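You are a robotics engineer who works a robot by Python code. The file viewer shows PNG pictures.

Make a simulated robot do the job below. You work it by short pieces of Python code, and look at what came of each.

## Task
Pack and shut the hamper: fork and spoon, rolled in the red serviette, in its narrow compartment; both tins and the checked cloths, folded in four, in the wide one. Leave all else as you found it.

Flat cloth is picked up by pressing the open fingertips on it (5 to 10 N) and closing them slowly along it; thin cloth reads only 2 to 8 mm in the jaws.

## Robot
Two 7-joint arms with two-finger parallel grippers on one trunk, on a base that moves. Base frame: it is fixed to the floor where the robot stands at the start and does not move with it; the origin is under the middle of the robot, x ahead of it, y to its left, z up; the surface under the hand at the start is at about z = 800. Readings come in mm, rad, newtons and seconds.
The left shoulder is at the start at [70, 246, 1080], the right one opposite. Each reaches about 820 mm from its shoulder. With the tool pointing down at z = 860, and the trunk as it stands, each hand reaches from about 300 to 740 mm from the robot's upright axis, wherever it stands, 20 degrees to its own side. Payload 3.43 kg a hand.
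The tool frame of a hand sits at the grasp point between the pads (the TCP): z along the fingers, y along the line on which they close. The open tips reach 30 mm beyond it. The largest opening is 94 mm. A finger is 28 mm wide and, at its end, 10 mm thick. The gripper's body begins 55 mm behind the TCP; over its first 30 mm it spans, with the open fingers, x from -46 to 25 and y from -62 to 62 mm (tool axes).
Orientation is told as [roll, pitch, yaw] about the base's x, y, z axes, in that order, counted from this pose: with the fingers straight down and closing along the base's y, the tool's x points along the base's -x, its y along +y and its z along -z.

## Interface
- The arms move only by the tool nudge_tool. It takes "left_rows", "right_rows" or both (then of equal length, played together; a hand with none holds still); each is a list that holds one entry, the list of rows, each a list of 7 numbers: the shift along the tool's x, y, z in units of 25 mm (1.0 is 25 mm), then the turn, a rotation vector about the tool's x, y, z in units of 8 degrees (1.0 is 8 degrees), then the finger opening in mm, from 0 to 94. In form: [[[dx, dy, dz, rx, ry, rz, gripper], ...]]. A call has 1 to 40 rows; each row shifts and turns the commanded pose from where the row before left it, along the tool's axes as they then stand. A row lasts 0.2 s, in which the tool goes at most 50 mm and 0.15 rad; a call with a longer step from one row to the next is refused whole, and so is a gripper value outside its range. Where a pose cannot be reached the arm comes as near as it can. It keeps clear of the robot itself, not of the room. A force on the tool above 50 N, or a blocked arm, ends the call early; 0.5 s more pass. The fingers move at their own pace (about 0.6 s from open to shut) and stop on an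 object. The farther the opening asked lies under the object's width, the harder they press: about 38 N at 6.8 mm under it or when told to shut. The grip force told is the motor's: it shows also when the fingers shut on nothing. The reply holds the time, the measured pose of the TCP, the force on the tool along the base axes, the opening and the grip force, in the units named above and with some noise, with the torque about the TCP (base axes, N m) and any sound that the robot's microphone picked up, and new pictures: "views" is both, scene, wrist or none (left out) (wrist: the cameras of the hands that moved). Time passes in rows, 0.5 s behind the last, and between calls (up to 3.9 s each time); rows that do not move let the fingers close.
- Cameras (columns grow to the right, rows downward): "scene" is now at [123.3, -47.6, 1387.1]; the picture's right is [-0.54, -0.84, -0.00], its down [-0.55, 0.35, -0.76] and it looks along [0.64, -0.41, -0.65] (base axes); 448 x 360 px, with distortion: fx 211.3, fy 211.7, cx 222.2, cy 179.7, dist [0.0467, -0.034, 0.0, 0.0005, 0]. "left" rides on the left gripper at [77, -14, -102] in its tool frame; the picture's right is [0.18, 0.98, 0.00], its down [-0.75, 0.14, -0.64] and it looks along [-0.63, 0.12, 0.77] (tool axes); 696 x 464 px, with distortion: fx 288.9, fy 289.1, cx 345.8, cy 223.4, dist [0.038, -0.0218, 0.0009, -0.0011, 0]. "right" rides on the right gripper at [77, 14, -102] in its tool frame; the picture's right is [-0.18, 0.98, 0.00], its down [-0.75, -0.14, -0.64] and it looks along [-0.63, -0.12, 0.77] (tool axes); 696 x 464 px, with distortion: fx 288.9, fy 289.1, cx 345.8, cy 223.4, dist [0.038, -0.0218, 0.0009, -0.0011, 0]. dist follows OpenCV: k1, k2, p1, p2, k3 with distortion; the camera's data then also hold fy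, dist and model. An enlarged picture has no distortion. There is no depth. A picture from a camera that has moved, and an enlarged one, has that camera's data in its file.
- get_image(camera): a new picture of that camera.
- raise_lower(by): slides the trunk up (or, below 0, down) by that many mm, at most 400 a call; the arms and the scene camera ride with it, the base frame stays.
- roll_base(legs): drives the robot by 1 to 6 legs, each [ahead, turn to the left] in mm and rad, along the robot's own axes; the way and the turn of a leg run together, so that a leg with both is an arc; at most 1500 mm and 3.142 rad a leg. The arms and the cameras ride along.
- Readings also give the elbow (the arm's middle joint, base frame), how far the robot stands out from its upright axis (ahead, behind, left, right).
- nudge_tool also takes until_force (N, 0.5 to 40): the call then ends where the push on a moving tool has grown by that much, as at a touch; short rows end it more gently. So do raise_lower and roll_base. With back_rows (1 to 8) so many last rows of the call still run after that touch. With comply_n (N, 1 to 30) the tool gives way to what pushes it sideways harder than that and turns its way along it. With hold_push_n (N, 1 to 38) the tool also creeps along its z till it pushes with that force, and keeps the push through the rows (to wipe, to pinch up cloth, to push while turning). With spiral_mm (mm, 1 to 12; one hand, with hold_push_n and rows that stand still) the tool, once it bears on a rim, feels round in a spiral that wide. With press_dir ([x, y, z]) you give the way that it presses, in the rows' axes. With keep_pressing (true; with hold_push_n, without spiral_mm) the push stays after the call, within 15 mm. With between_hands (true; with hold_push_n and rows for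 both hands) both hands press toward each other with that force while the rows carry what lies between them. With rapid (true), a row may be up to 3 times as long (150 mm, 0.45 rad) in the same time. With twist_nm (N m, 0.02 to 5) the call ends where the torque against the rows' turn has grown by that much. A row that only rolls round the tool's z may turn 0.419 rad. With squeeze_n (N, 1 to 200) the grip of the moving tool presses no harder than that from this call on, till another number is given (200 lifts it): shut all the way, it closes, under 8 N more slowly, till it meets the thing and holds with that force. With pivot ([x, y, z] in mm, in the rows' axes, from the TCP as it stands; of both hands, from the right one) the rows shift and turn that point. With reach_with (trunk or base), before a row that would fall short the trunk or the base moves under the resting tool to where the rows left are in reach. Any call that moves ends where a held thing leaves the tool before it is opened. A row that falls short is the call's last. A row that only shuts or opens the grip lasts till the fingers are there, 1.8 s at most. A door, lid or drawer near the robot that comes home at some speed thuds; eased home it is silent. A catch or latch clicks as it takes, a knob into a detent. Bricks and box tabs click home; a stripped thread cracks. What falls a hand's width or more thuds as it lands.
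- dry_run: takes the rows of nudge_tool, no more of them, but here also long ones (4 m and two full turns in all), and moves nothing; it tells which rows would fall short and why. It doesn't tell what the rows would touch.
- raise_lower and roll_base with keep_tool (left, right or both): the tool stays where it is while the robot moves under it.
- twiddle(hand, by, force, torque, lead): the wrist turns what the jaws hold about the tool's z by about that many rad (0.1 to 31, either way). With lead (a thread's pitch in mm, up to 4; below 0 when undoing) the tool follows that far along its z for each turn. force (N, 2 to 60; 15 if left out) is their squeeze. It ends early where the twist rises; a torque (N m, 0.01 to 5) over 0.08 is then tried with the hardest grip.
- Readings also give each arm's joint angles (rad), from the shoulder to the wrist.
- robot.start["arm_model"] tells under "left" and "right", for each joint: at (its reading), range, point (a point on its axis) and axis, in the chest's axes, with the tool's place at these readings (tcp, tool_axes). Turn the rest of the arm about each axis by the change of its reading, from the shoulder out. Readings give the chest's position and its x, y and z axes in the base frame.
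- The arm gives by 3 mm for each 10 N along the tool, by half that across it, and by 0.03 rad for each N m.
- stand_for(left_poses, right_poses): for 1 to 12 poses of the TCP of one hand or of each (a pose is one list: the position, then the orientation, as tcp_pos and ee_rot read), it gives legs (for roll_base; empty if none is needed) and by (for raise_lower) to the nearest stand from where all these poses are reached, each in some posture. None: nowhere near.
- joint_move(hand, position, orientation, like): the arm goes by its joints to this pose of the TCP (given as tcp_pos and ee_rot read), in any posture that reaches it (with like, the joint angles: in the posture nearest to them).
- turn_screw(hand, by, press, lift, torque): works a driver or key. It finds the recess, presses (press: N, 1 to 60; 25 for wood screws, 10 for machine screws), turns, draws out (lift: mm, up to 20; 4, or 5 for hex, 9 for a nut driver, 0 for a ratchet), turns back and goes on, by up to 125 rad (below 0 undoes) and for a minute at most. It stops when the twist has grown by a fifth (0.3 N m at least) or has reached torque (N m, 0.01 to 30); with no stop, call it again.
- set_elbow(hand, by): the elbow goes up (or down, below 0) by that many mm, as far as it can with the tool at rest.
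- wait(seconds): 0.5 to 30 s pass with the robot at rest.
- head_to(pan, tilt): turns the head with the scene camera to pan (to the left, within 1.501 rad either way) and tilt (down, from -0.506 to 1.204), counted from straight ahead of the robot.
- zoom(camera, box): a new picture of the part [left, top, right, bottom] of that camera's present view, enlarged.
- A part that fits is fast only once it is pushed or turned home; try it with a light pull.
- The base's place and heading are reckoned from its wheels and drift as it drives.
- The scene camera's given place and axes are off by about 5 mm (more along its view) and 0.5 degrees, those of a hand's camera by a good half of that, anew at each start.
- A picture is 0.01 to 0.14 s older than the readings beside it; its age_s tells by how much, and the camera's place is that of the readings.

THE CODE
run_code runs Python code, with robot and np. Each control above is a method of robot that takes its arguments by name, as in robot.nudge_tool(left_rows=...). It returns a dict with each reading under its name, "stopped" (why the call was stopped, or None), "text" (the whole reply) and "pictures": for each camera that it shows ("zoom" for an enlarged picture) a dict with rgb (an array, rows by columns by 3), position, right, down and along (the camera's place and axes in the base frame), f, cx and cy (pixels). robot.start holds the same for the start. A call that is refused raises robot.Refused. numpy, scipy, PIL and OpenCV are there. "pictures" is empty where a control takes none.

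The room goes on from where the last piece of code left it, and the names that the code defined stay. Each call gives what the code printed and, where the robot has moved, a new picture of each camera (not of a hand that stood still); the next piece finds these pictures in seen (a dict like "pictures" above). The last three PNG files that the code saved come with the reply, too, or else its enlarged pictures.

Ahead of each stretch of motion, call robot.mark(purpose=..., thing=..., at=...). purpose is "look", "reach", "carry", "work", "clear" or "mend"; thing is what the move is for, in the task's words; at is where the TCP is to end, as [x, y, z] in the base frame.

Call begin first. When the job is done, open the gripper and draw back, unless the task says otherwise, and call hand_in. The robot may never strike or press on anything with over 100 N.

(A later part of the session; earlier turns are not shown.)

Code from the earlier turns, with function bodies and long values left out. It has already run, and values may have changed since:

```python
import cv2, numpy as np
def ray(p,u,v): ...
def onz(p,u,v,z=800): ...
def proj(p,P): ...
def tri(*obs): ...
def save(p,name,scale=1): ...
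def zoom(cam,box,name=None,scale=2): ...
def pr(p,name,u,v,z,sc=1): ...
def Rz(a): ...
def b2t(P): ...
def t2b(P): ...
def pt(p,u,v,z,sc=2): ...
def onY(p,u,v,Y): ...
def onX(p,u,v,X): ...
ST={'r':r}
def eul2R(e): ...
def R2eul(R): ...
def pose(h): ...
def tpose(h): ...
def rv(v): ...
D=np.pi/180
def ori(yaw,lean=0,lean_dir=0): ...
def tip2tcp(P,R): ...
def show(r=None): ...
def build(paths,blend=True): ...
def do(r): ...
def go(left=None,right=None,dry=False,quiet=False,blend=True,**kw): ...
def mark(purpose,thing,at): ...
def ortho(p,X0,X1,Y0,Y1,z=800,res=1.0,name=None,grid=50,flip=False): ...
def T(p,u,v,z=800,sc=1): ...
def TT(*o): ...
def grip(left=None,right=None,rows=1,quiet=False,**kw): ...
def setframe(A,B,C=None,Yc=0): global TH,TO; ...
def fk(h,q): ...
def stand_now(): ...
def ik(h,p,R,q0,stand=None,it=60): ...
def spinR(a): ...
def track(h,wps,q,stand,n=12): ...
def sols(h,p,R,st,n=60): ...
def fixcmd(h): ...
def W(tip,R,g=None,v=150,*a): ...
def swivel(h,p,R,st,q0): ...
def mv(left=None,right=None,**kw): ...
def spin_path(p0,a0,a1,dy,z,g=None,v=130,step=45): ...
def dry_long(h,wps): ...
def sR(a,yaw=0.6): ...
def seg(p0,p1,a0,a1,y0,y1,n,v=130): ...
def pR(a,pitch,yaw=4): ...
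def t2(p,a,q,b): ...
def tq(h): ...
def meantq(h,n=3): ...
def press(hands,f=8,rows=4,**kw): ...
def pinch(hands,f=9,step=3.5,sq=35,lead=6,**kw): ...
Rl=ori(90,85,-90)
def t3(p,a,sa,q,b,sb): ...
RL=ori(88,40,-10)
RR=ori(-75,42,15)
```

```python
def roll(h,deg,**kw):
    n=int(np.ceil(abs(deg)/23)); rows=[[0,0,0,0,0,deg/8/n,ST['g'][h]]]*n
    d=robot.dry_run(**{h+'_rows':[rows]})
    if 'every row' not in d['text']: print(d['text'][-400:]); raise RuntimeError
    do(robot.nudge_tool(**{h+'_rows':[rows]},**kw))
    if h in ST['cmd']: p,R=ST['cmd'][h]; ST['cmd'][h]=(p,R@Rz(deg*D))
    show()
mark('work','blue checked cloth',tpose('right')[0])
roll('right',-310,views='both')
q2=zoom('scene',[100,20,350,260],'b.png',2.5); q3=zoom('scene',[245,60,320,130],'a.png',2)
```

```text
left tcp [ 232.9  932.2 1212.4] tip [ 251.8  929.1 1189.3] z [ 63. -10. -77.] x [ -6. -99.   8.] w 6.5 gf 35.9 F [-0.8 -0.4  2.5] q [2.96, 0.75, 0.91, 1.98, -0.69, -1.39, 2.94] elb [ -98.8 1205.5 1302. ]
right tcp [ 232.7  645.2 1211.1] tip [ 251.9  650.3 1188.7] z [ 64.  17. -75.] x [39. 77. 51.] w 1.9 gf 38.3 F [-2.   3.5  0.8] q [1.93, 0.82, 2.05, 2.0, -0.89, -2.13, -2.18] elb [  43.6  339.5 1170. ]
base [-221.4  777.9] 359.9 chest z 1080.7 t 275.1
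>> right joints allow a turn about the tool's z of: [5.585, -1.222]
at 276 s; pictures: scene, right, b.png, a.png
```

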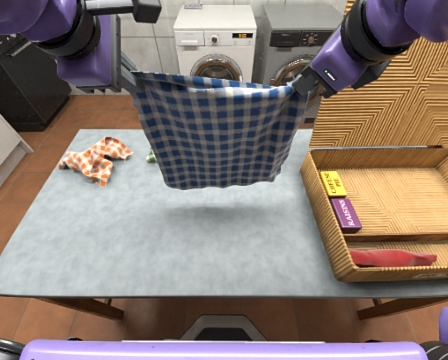

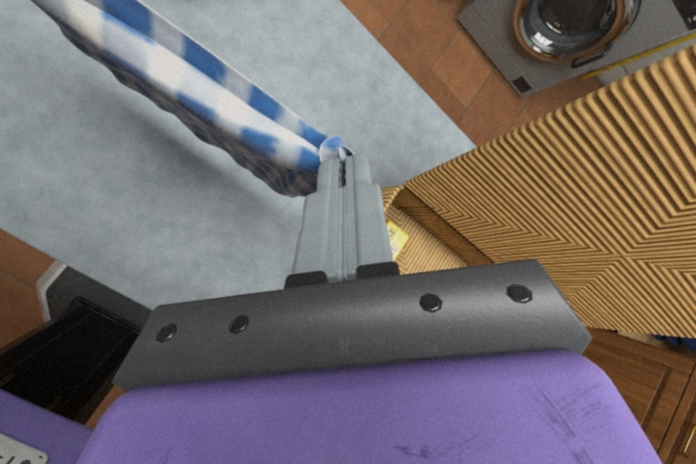

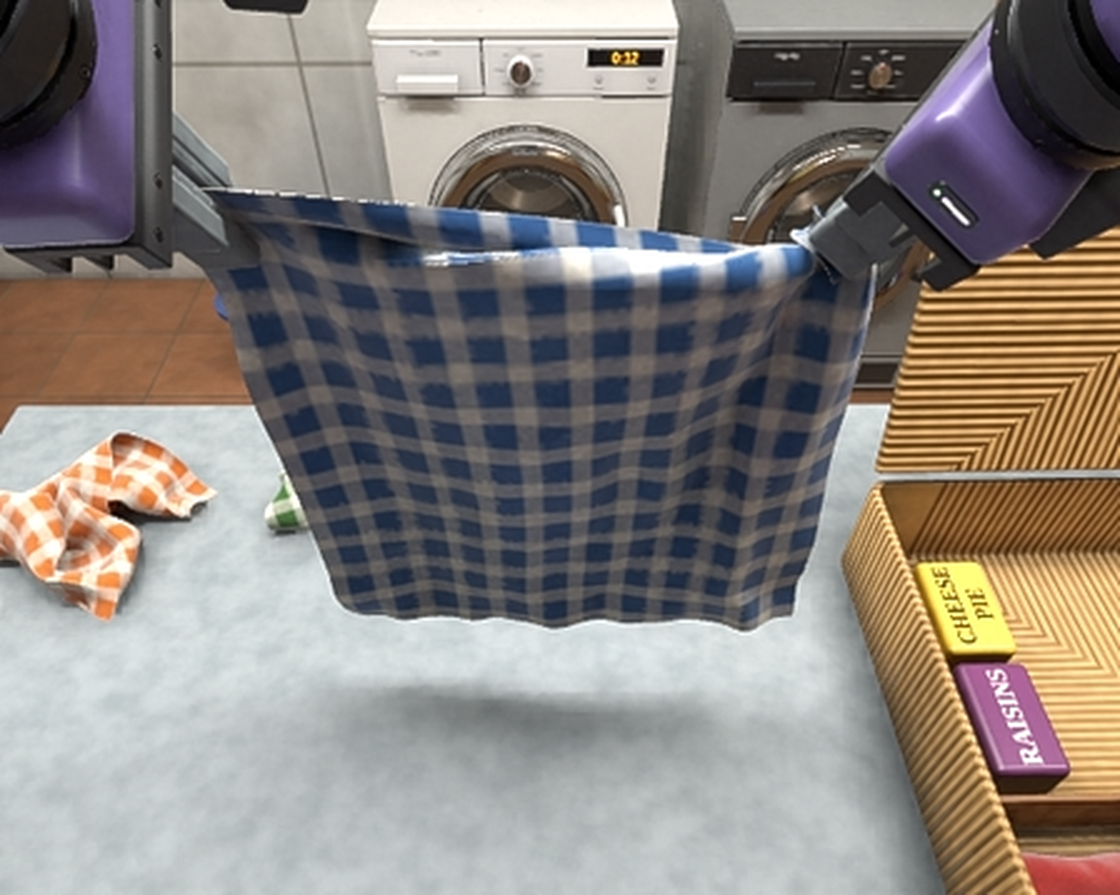

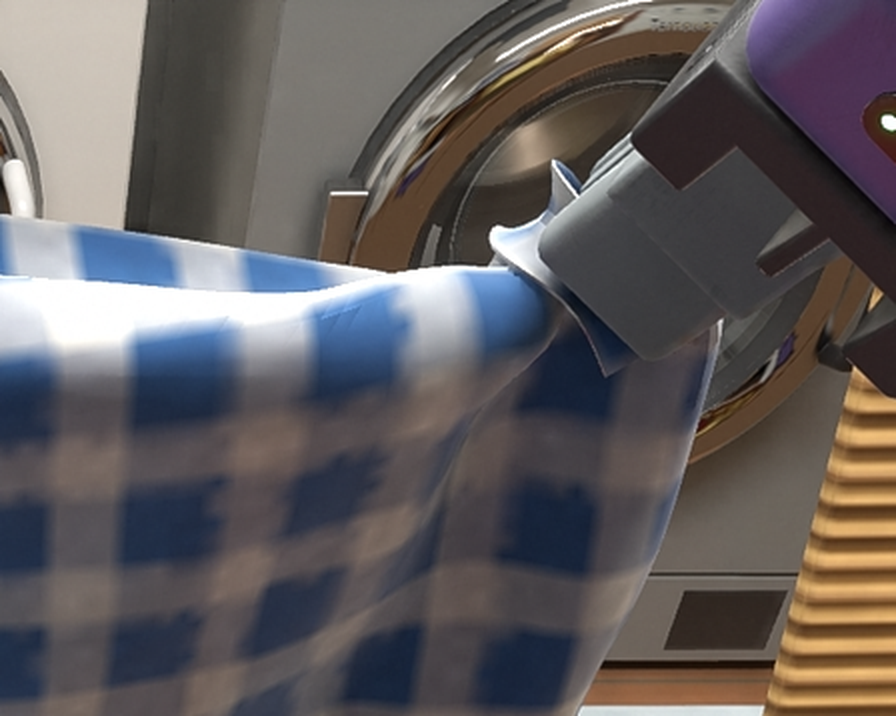

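```python
for uv in[(345,605),(550,628),(795,615)]: print(onX(q2,uv[0]/2.5,uv[1]/2.5,255))
RR=ST['cmd']['right'][1]; RL=ST['cmd']['left'][1]
def both(pts,Yl,Yr,RLs=None,RRs=None):
    l=[];r=[]
    for i,(X,z,v) in enumerate(pts):
        l.append(W([X,Yl,z],RL if RLs is None else RLs[i],None,v)); r.append(W([X,Yr,z],RR if RRs is None else RRs[i],None,v))
    return dict(left=l,right=r)
go(**both([(185,1100,130),(225,1065,90),(385,925,110),(300,870,100),(235,820,80)],935,652),dry=True)
```

```text
[255.  929.5 913. ]
[255.  780.8 885.6]
[255.  601.1 903. ]
dry 29 rows: ['left hand would fall short: row 3, 4, 5, 25 (row 3: joint 1, 7 at its end (1 is at the shoulder); short by 27.0 mm and 0.017 rad; another posture of the arm reaches the last pose; with reach_with the robot looks for a place from which the rows are in reach)']
at 277 s; pictures: scene
```

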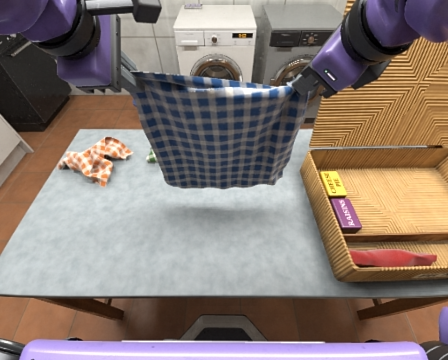

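```python
path=[(190,1100,130),(228,1065,90),(388,925,110),(300,870,100),(235,820,80)]
for yw,ln,dr in[(75,30,-25),(68,30,-25),(60,35,-25)]:
    Ra_=ori(yw,ln,dr); Rb_=ori(yw,45,dr)
    go(**both(path,935,652,[Ra_,Ra_,Ra_,Rb_,Rb_]),dry=True)
```

```text
dry 29 rows: ['every row is in reach']
dry 29 rows: ['every row is in reach']
dry 29 rows: ['every row is in reach']
at 277 s; pictures: scene
```

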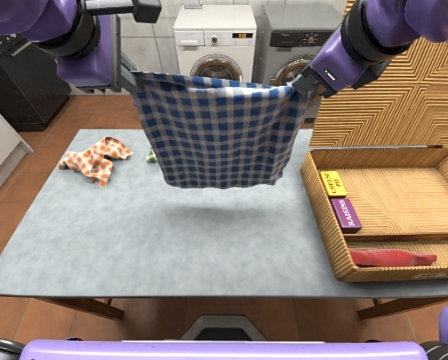

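```python
RLa=ori(78,30,-22); RLb=ori(78,45,-22)
mark('work','blue checked cloth',tip2tcp([380,932,925],RLa))
mv(**both([(185,1105,110),(222,1068,80),(380,925,100)],932,649,[RLa]*3),views='both')
q2=zoom('scene',[110,120,330,280],'b.png',2.5)
```

```text
left tcp [364.9 937.2 949.1] tip [378.7 931.8 923. ] z [ 46. -18. -87.] x [-23. -97.   8.] w 6.1 gf 36.3 F [-0.7 -1.5  2. ] q [2.21, 0.69, 0.87, 1.78, -1.19, -0.94, 2.62] elb [  43.7 1192.5 1208. ]
right tcp [360.4 643.8 946.8] tip [379.7 649.2 924.4] z [ 64.  18. -75.] x [39. 76. 52.] w 1.9 gf 37.8 F [-1.9  4.7  1.7] q [1.31, 0.85, 1.89, 1.95, -1.8, -1.46, -2.56] elb [  53.8  334.4 1035. ]
base [-221.4  777.9] 359.9 chest z 1081.0 t 281.9
>> left joints allow a turn about the tool's z of: [5.76, -2.094]
>> right joints allow a turn about the tool's z of: [5.585, -0.349]
at 282 s; pictures: scene, right, left, b.png
```

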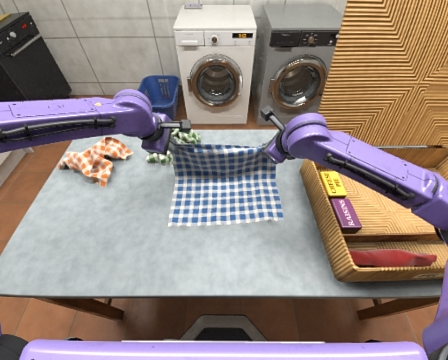

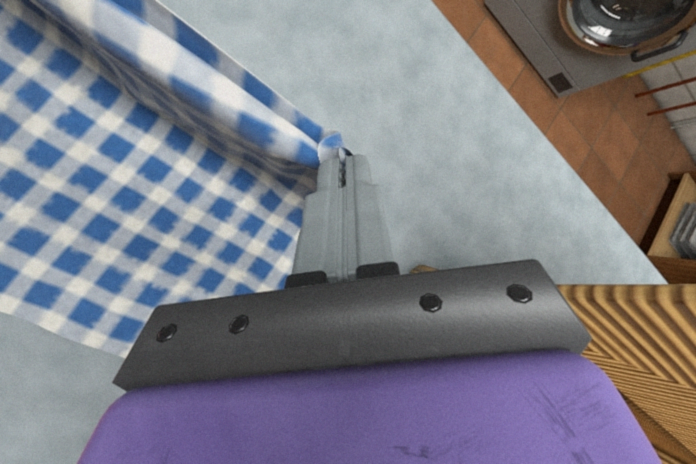

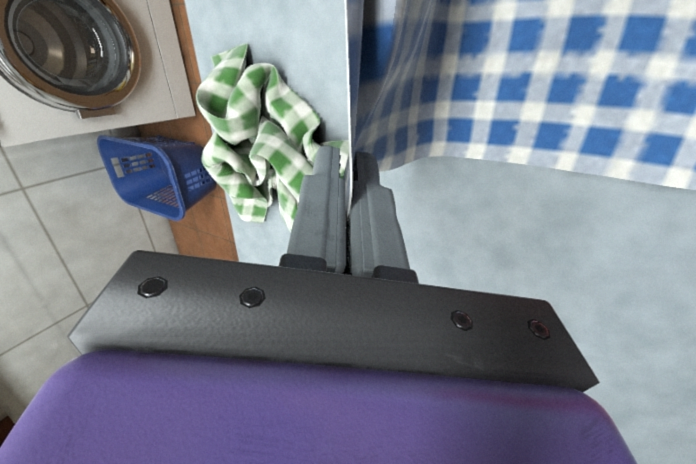

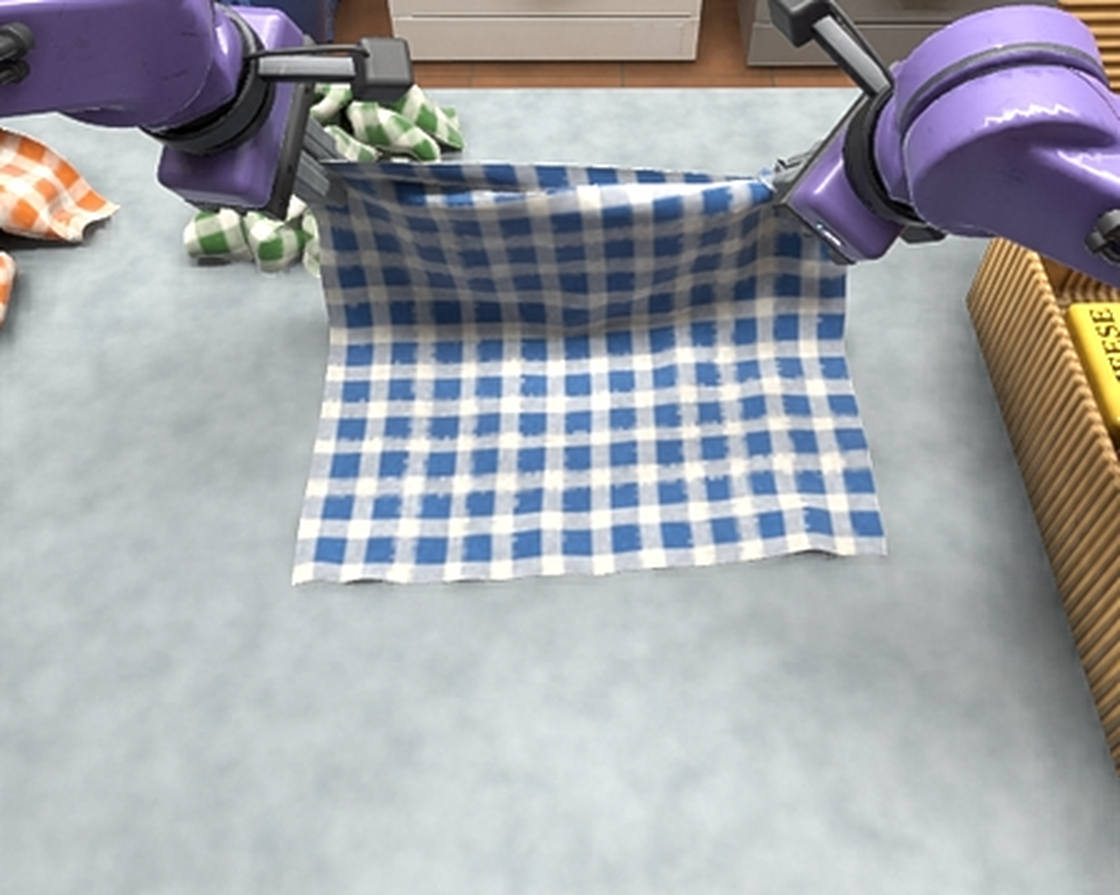

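```python
cl=T(q2,292,583,801,2.5); cr=T(q2,887,555,801,2.5); print(cl,cr,np.linalg.norm(cl-cr),T(q2,330,350,801,2.5),T(q2,847,340,801,2.5))
q3=zoom('scene',[150,125,200,165],'a.png',2); q4=zoom('scene',[245,128,295,168],'b.png',2)
```

```text
[180.4 940.3 801. ] [199.7 596.9 801. ] 343.919290583245 [349.7 942.6 801. ] [359.9 595.7 801. ]
at 282 s; pictures: a.png, b.png
```

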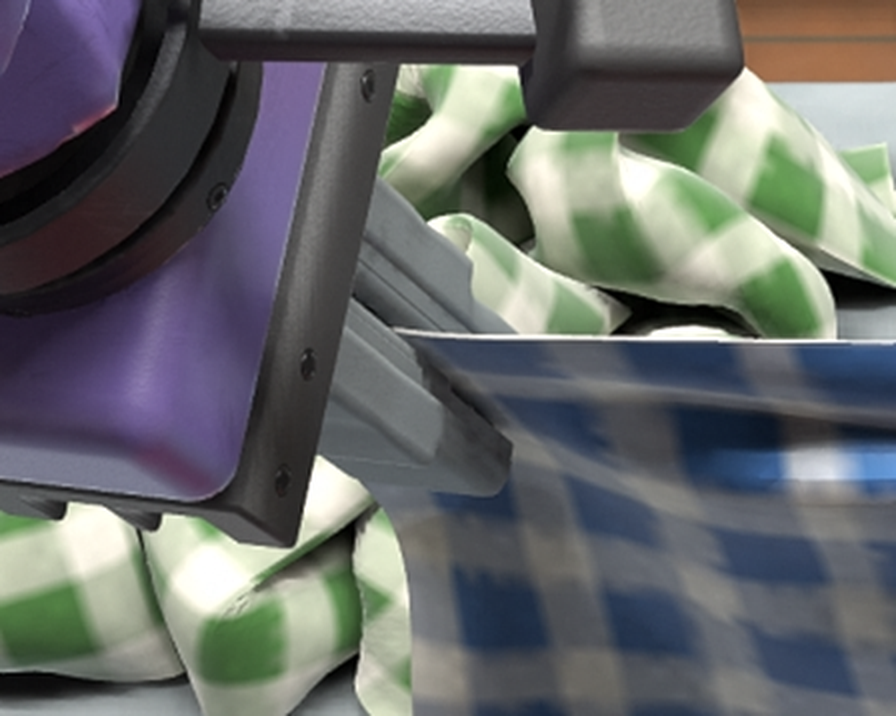

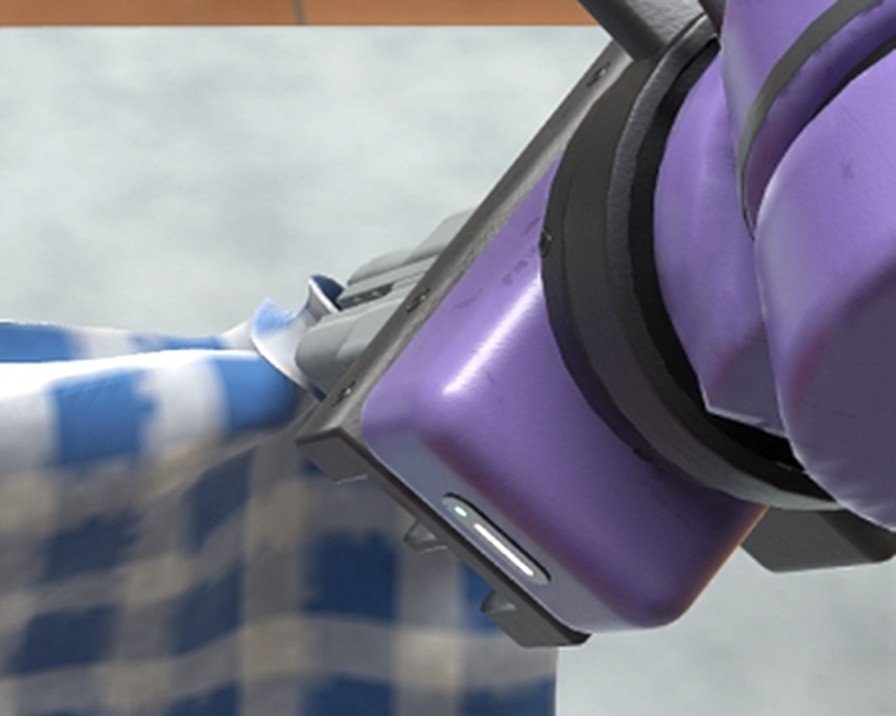

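```python
mark('work','blue checked cloth',tip2tcp([217,928,818],RLb))
mv(left=[W([320,931,890],RLa,None,100),W([255,929,848],RLb,None,100),W([216,928,819],RLb,None,70)],
   right=[W([320,648,890],RR,None,100),W([255,646,848],RR,None,100),W([218,644,821],RR,None,70)],views='both')
q2=zoom('scene',[110,120,330,280],'b.png',2.5)
```

```text
left tcp [195.5 936.3 840.1] tip [215.2 928.7 818.8] z [ 66. -26. -71.] x [-25. -96.  12.] w 6.5 gf 35.4 F [-0.1 -2.9  2.2] q [0.42, 1.16, 2.28, 2.51, -2.33, -1.31, 3.02] elb [ -85.3 1281.7  965. ]
right tcp [198.4 640.3 843.4] tip [217.6 645.6 821. ] z [ 64.  18. -75.] x [39. 76. 52.] w 1.9 gf 37.6 F [-1.9  5.5  1.8] q [1.02, 1.12, 1.72, 2.48, -2.24, -1.47, -2.19] elb [ -20.5  285.7 1006. ]
base [-221.4  777.9] 359.9 chest z 1081.8 t 285.7
>> left joints allow a turn about the tool's z of: [6.283, 0.0]
>> right joints allow a turn about the tool's z of: [5.585, -0.873]
at 286 s; pictures: scene, right, left, b.png
```

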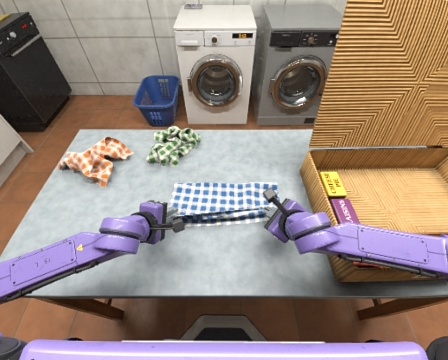

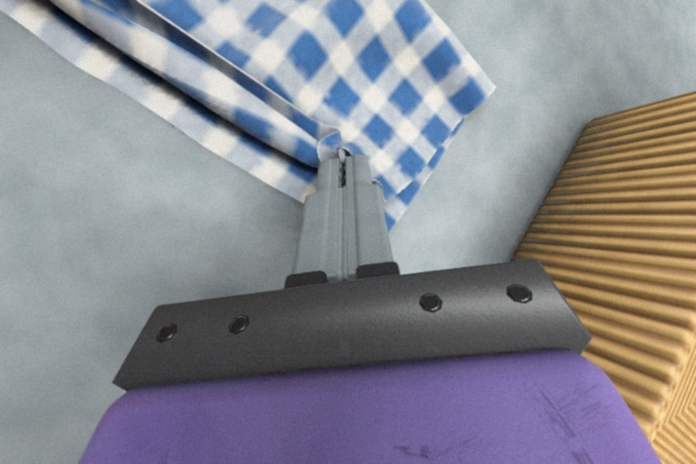

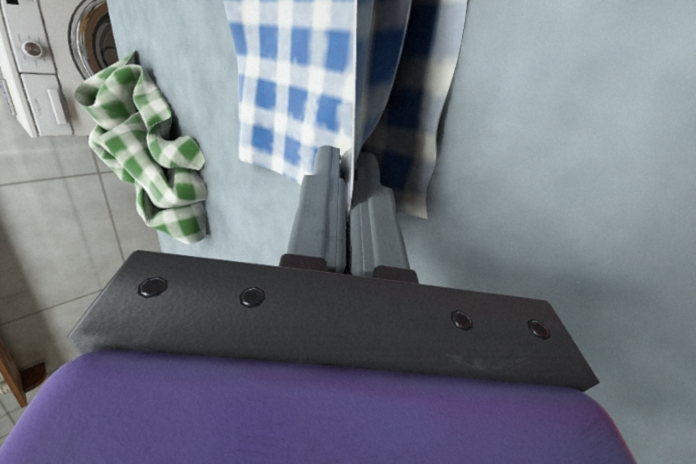

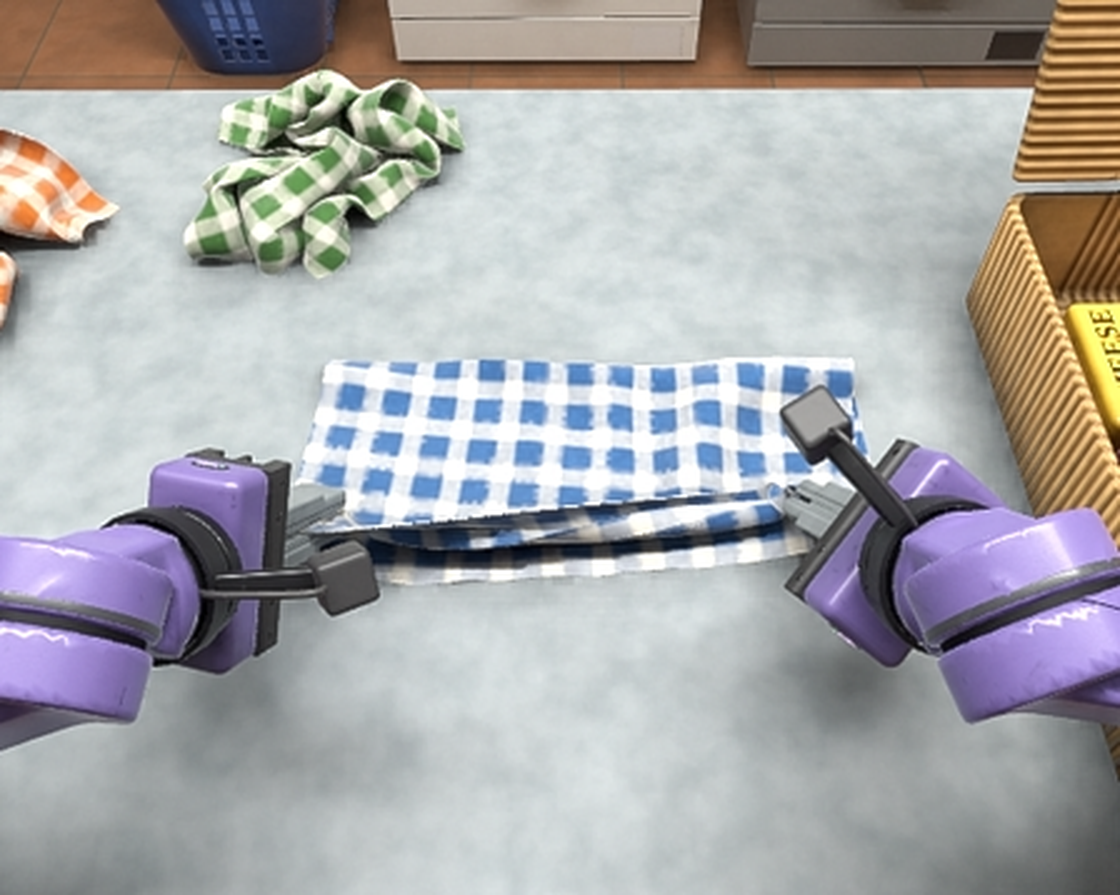

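```python
print(T(q2,325,362,805,2.5),T(q2,853,358,805,2.5))
q3=zoom('right',[200,20,440,240],'a.png',1.6); q4=zoom('scene',[160,180,290,240],'b.png',2.5); q5=zoom('left',[230,0,470,230],'c.png',1.5)
```

```text
[337.1 943.7 805. ] [342.  595.2 805. ]
at 286 s; pictures: a.png, b.png, c.png
```

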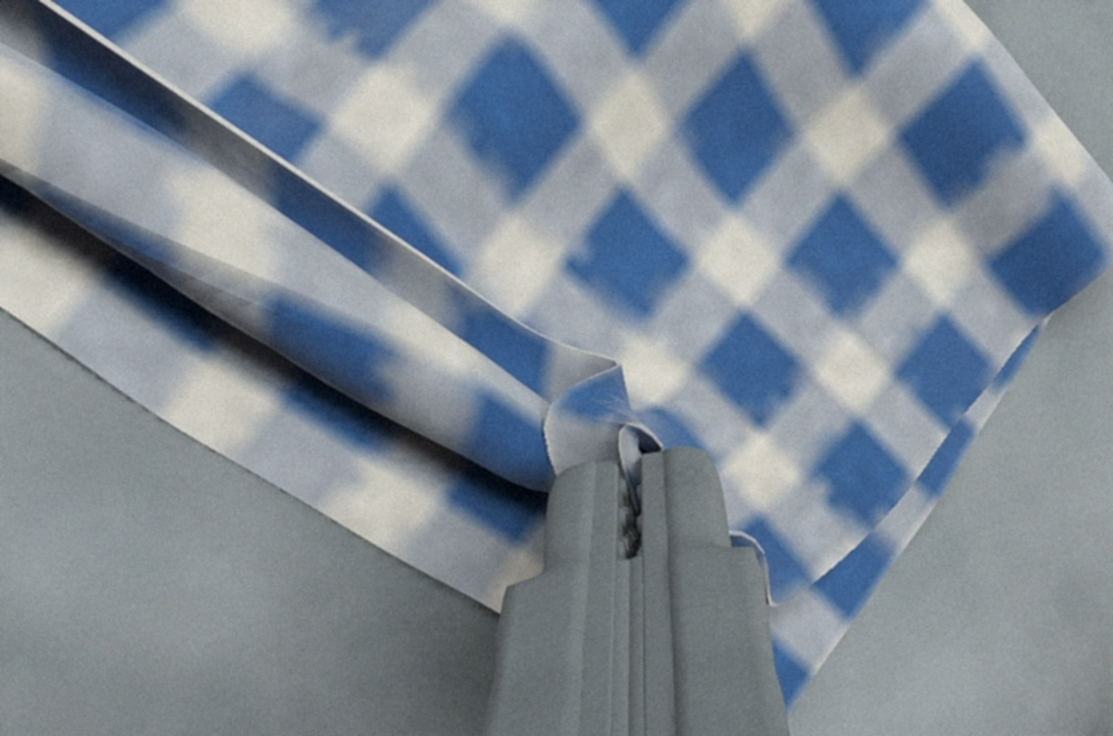

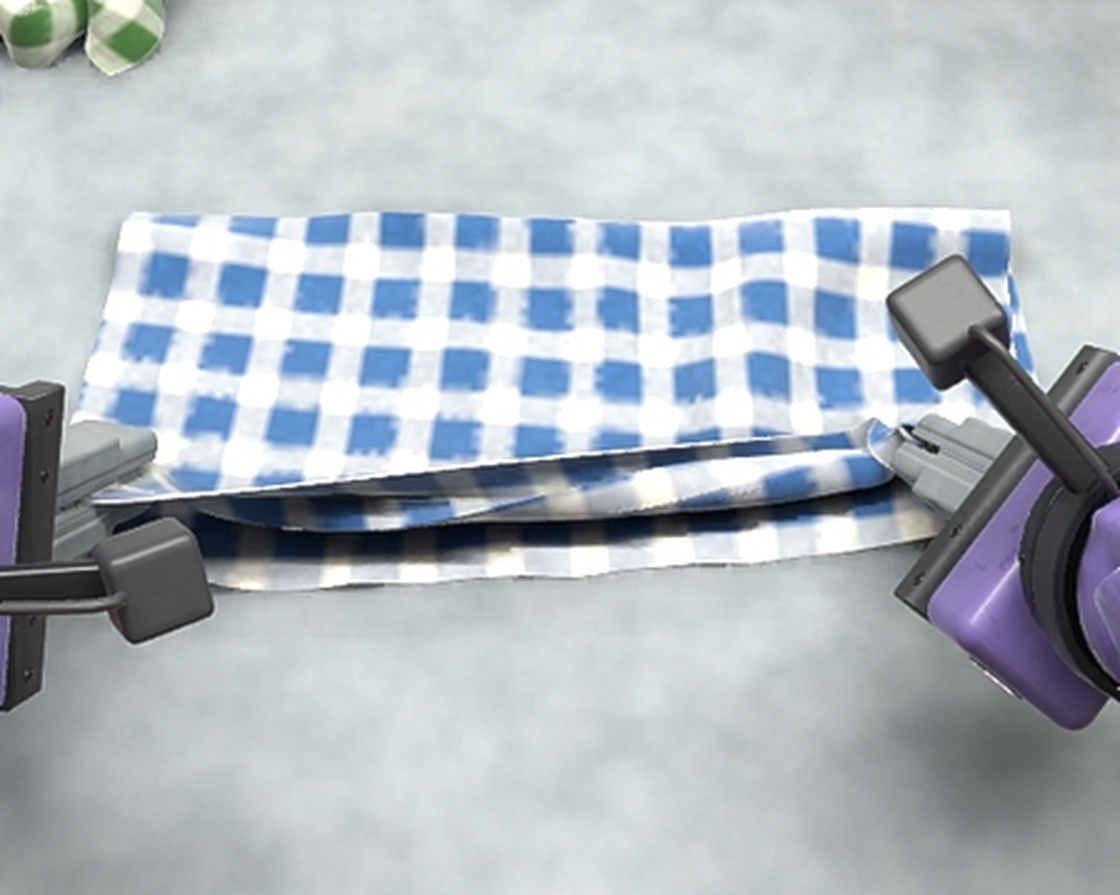

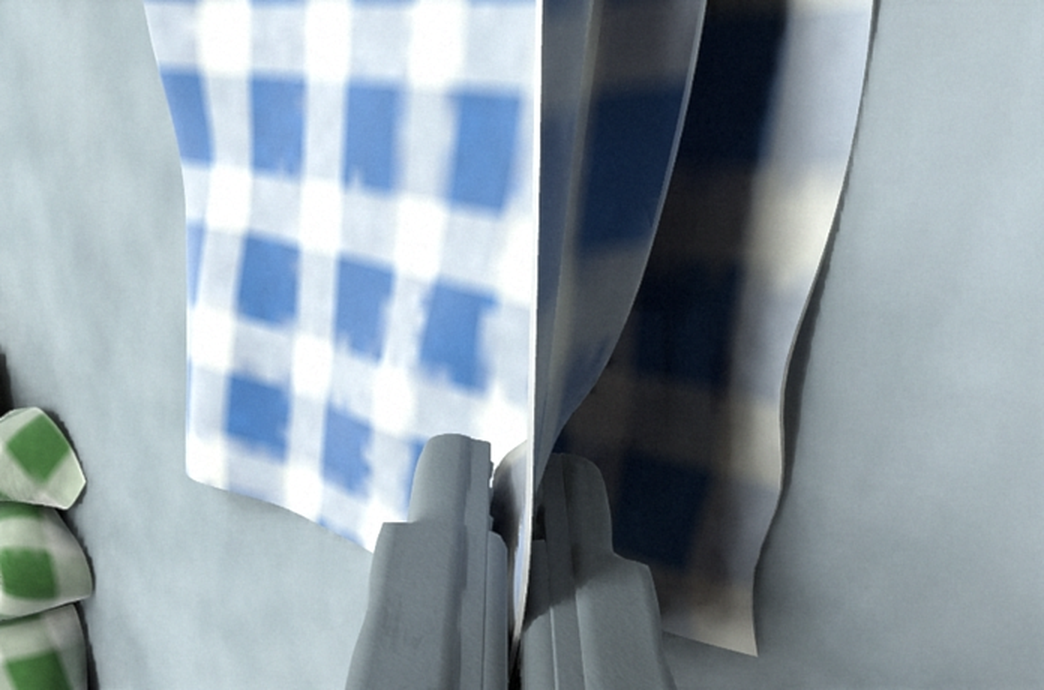

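```python
mark('mend','blue checked cloth',tip2tcp([195,630,850],RR))
grip(right=30,quiet=True)
mv(right=[W([205,636,850],RR,30,60)],views='both')
q3=zoom('right',[200,20,480,260],'a.png',1.6); q4=zoom('scene',[200,170,300,245],'b.png',2.5)
```

```text
dry 4 rows: ['right hand would fall short: row 2, 3, 4 (row 2: joint 4 at its end (1 is at the shoulder); short by 6.0 mm and 0.0 rad; the last pose is in reach with the trunk moved by 50.0 mm; with reach_with the robot looks for a place from which the rows are in reach)']

Traceback (most recent call last):
  File "code93", line 4, in <module>
    mv(right=[W([205,636,850],RR,30,60)],views='both')
    ~~^^^^^^^^^^^^^^^^^^^^^^^^^^^^^^^^^^^^^^^^^^^^^^^^
  File "code39", line 7, in mv
    print(b.getvalue()); raise RuntimeError('not in reach')
                         ^^^^^^^^^^^^^^^^^^^^^^^^^^^^^^^^^^
RuntimeError: not in reach
at 287 s; pictures: scene, right
```

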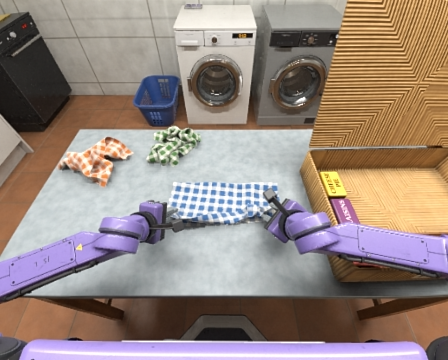

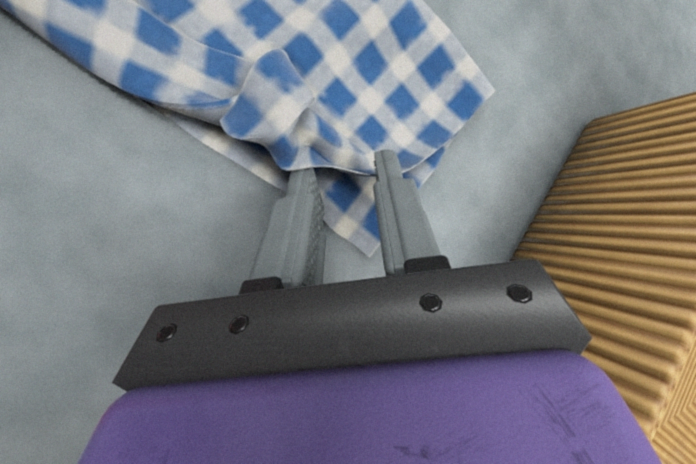

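```python
q3=zoom('right',[160,20,480,280],'c.png',1.5)
Rv=ori(225,15,15)
mv(right=[W([215,630,850],ori(232,32,15),30,70),W([205,615,885],Rv,30,90)],views='both')
q3=zoom('right',[180,20,500,280],'a.png',1.5); q4=zoom('scene',[200,170,300,245],'b.png',2.5)
```

```text
left tcp [195.8 936.6 839.8] tip [215.4 928.8 818.5] z [ 65. -26. -71.] x [-25. -96.  12.] w 6.5 gf 35.7 F [-0.8  1.6  2.6] q [0.43, 1.17, 2.28, 2.5, -2.33, -1.3, 3.01] elb [ -85.7 1282.6  967. ]
right tcp [198.  613.3 913.8] tip [205.5 615.3 884.8] z [ 25.   7. -97.] x [68. 70. 22.] w 29.6 gf 0.0 F [-0.2  1.4 -0.3] q [1.35, 1.05, 1.85, 2.29, -1.2, -1.89, -2.1] elb [  14.2  296.7 1053. ]
base [-221.4  777.9] 359.9 chest z 1081.6 t 289.2
>> right joints allow a turn about the tool's z of: [5.236, -0.873]
at 289 s; pictures: scene, right, c.png, a.png, b.png
```

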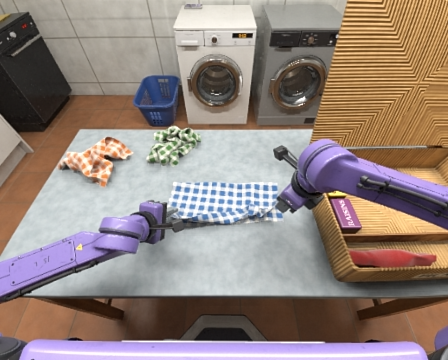

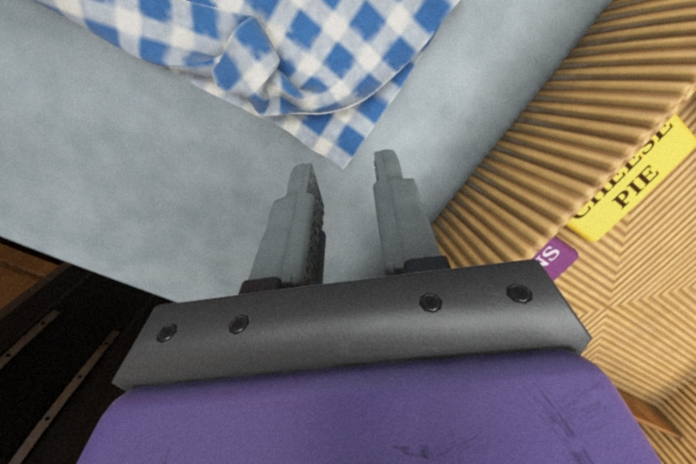

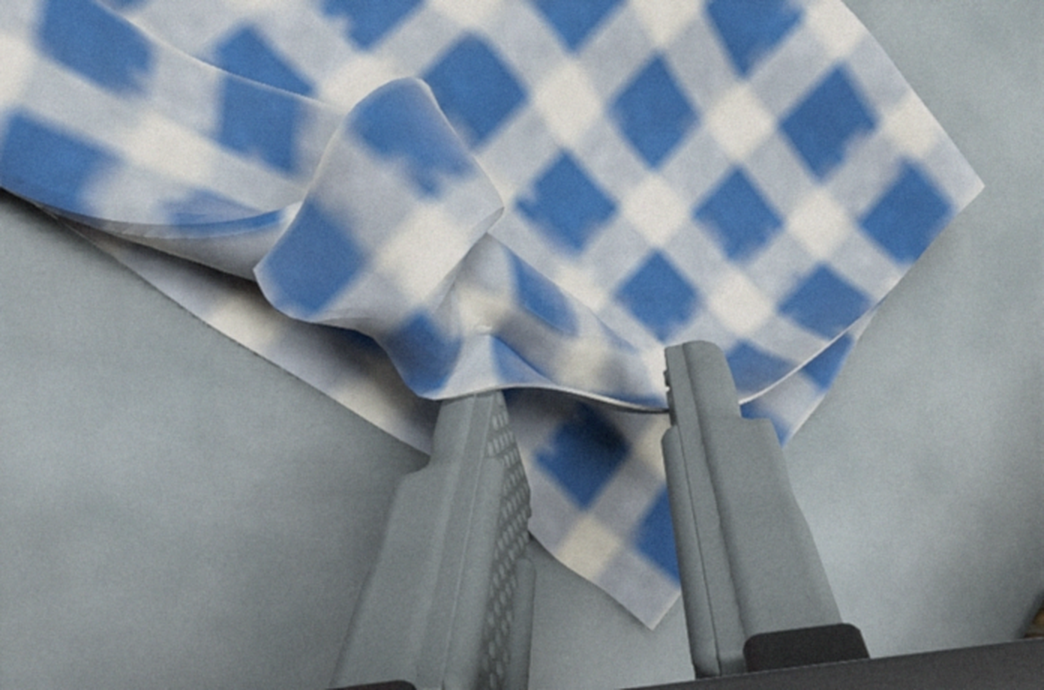

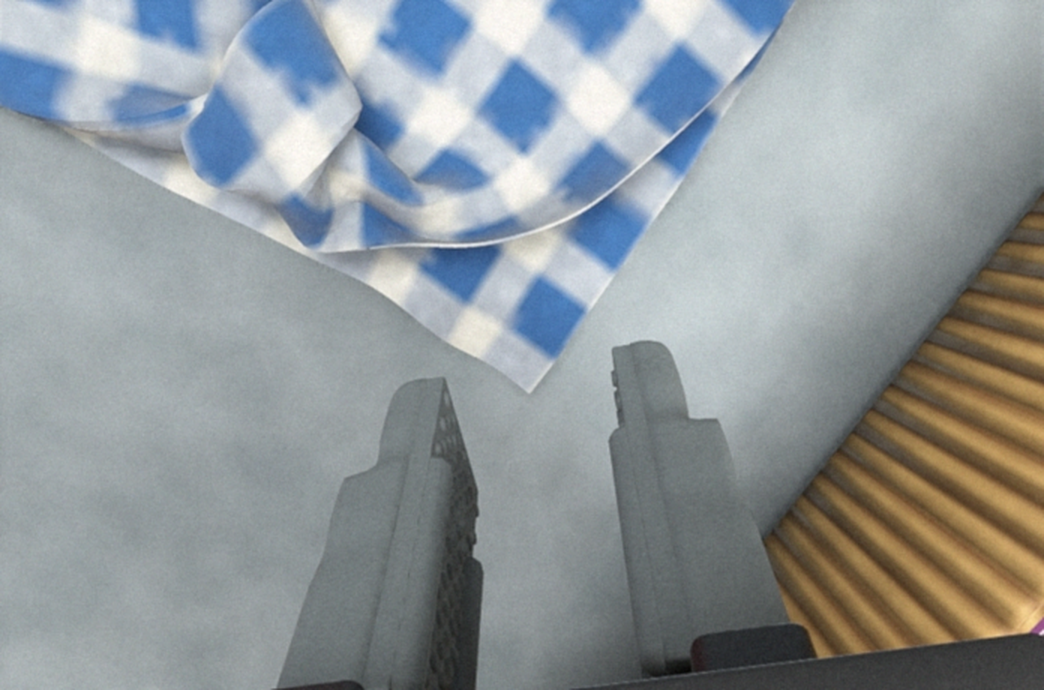

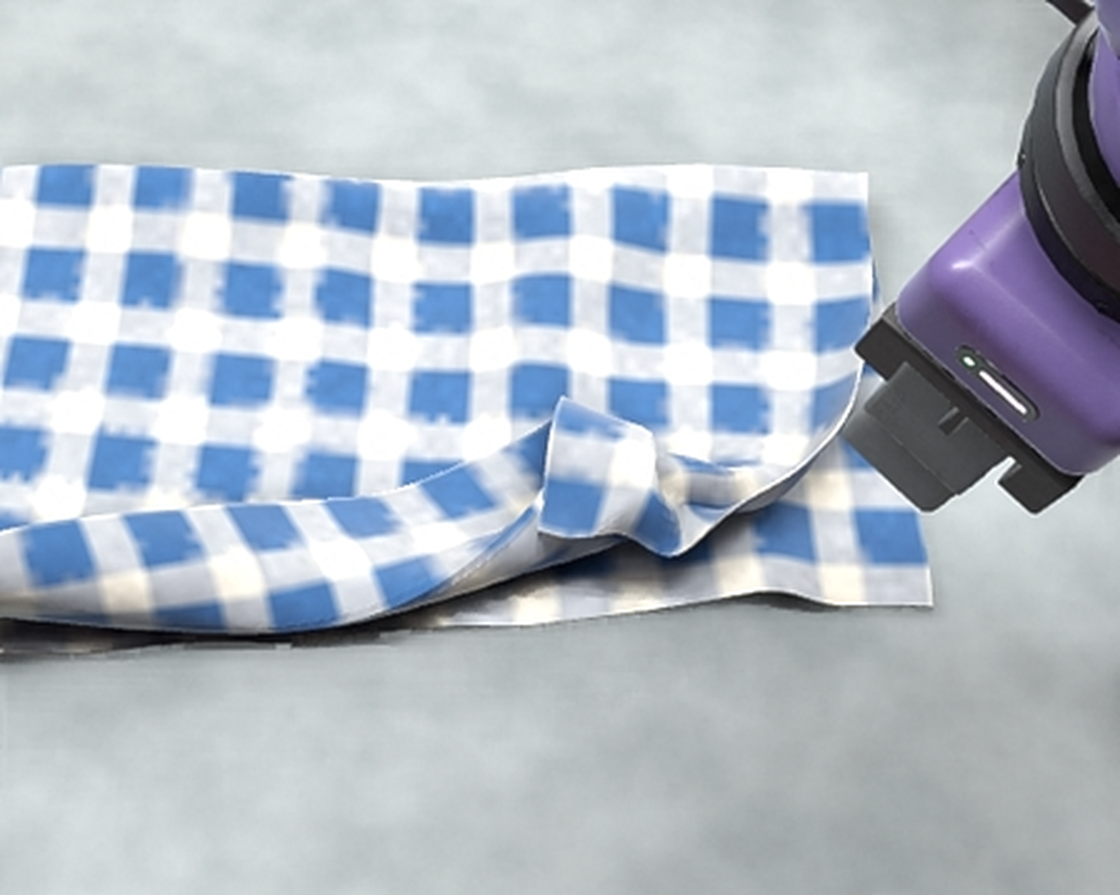

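```python
print('corner',t3(q4,(540,535),2.5,q3,(183,146),1.5))
print('side hem',t3(q4,(625,535),2.5,q3,(275,203),1.5),t3(q4,(672,556),2.5,q3,(322,252),1.5))
print('fold',t3(q4,(560,398),2.5,q3,(290,-5),1.5),t3(q4,(655,433),2.5,q3,(360,108),1.5))
print('low corner',t3(q4,(933,605),2.5,q3,(530,393),1.5),T(q4,933,605,801,2.5),'F1',T(q4,868,173,805,2.5))
q5=zoom('scene',[235,200,275,232],'a.png',2.2); q6=zoom('right',[195,0,315,130],'b.png',1.5)
```

```text
corner (array([203. , 705.1, 827.5]), [0.5, 0.5])
side hem (array([203.5, 682.9, 826.8]), [0.6, 0.6]) (array([199.3, 669.9, 822.9]), [1.4, 1.4])
fold (array([242.5, 697.4, 830.8]), [0.4, 0.4]) (array([231.7, 674.2, 831.8]), [0.7, 0.7])
low corner (array([194.2, 601.2, 807.2]), [0.1, 0.1]) [197.5 599.2 801. ] F1 [338.9 595.1 805. ]
at 289 s; pictures: a.png, b.png
```

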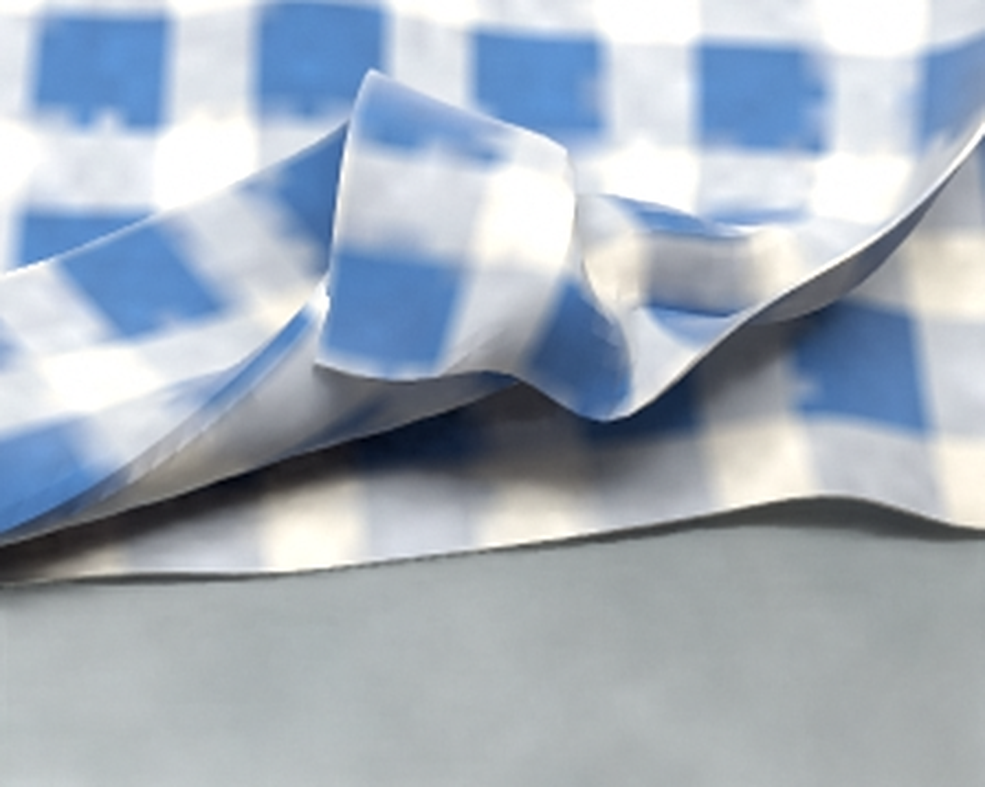

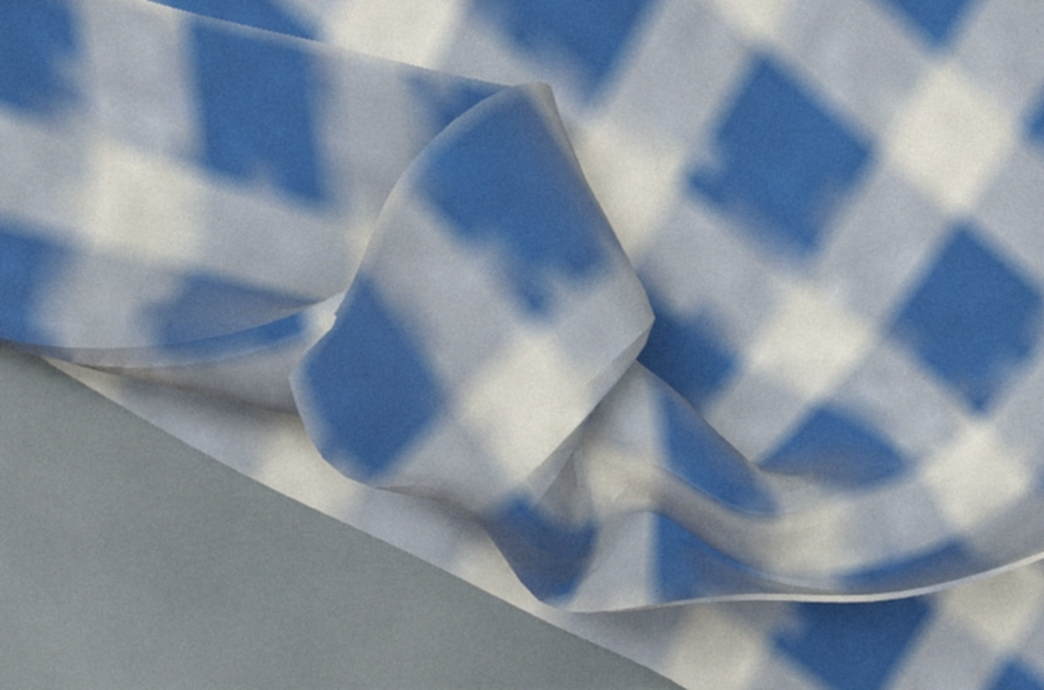

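```python
Rs=ori(90,58,0)
mark('mend','blue checked cloth',tip2tcp([203,694,828],Rs))
mv(right=[W([200,650,880],ori(160,30,10),26,150),W([185,690,850],ori(95,52,0),24,150),W([203,694,828],Rs,22,60)],views='both')
q6=zoom('right',[240,60,440,230],'b.png',1.5)
```

```text
dry 21 rows: ['right hand would fall short: row 12, 13, 14, 15, 16, 17, 18 (row 12: joint 4 at its end (1 is at the shoulder); short by 6.0 mm and 0.122 rad; another posture of the arm reaches the last pose; with reach_with the robot looks for a place from which the rows are in reach)']

Traceback (most recent call last):
  File "code96", line 4, in <module>
    mv(right=[W([200,650,880],ori(160,30,10),26,150),W([185,690,850],ori(95,52,0),24,150),W([203,694,828],Rs,22,60)],views='both')
    ~~^^^^^^^^^^^^^^^^^^^^^^^^^^^^^^^^^^^^^^^^^^^^^^^^^^^^^^^^^^^^^^^^^^^^^^^^^^^^^^^^^^^^^^^^^^^^^^^^^^^^^^^^^^^^^^^^^^^^^^^^^^^^
  File "code39", line 7, in mv
    print(b.getvalue()); raise RuntimeError('not in reach')
                         ^^^^^^^^^^^^^^^^^^^^^^^^^^^^^^^^^^
RuntimeError: not in reach
at 289 s; pictures: scene
```

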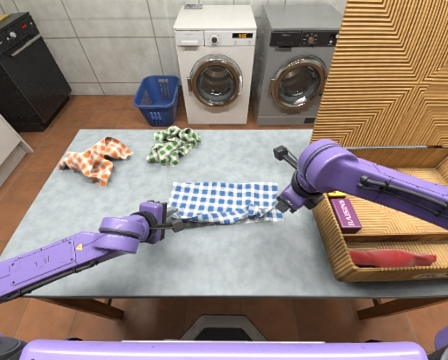

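```python
for ln,dr in[(52,0),(55,-15),(50,-15)]:
    Rs=ori(90+dr,ln,dr)
    print(ln,dr)
    go(right=[W([205,660,880],ori(160,25,0),26,150),W([198,700,848],ori(90+dr,ln-8,dr),24,150),W([203,698,828],Rs,22,60),W([224,693,823],Rs,22,60)],dry=True)
```

```text
52 0
dry 23 rows: ['every row is in reach']
55 -15
dry 25 rows: ['every row is in reach']
50 -15
dry 25 rows: ['every row is in reach']
at 289 s; pictures: scene
```

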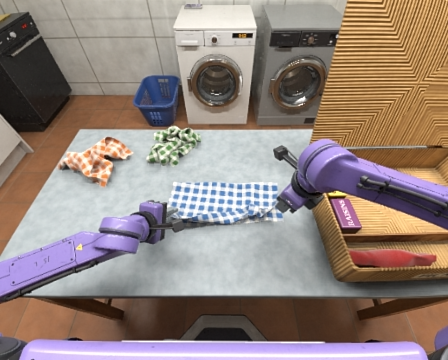

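```python
Rs=ori(75,55,-15)
mv(right=[W([205,660,880],ori(160,25,0),26,150),W([198,700,848],ori(75,47,-15),24,150),W([203,698,827],Rs,22,60)],views='both')
q6=zoom('right',[240,60,440,230],'b.png',1.5)
```

```text
left tcp [195.8 936.7 839.7] tip [215.4 928.9 818.4] z [ 65. -26. -71.] x [-25. -96.  12.] w 6.5 gf 36.4 F [-1.   1.5  2.5] q [0.42, 1.17, 2.28, 2.5, -2.33, -1.3, 3.01] elb [ -85.7 1282.6  967. ]
right tcp [179.9 704.1 844. ] tip [203.5 697.7 826.7] z [ 79. -21. -58.] x [-26. -97.   0.] w 20.9 gf 0.0 F [-2.4  0.4  1.7] q [1.32, 0.5, 1.31, 2.31, -1.81, -2.53, 1.47] elb [ 104.2  421.6 1008. ]
base [-221.4  777.9] 359.9 chest z 1082.4 t 294.4
>> right joints allow a turn about the tool's z of: [2.618, -4.538]
at 295 s; pictures: scene, right, b.png
```

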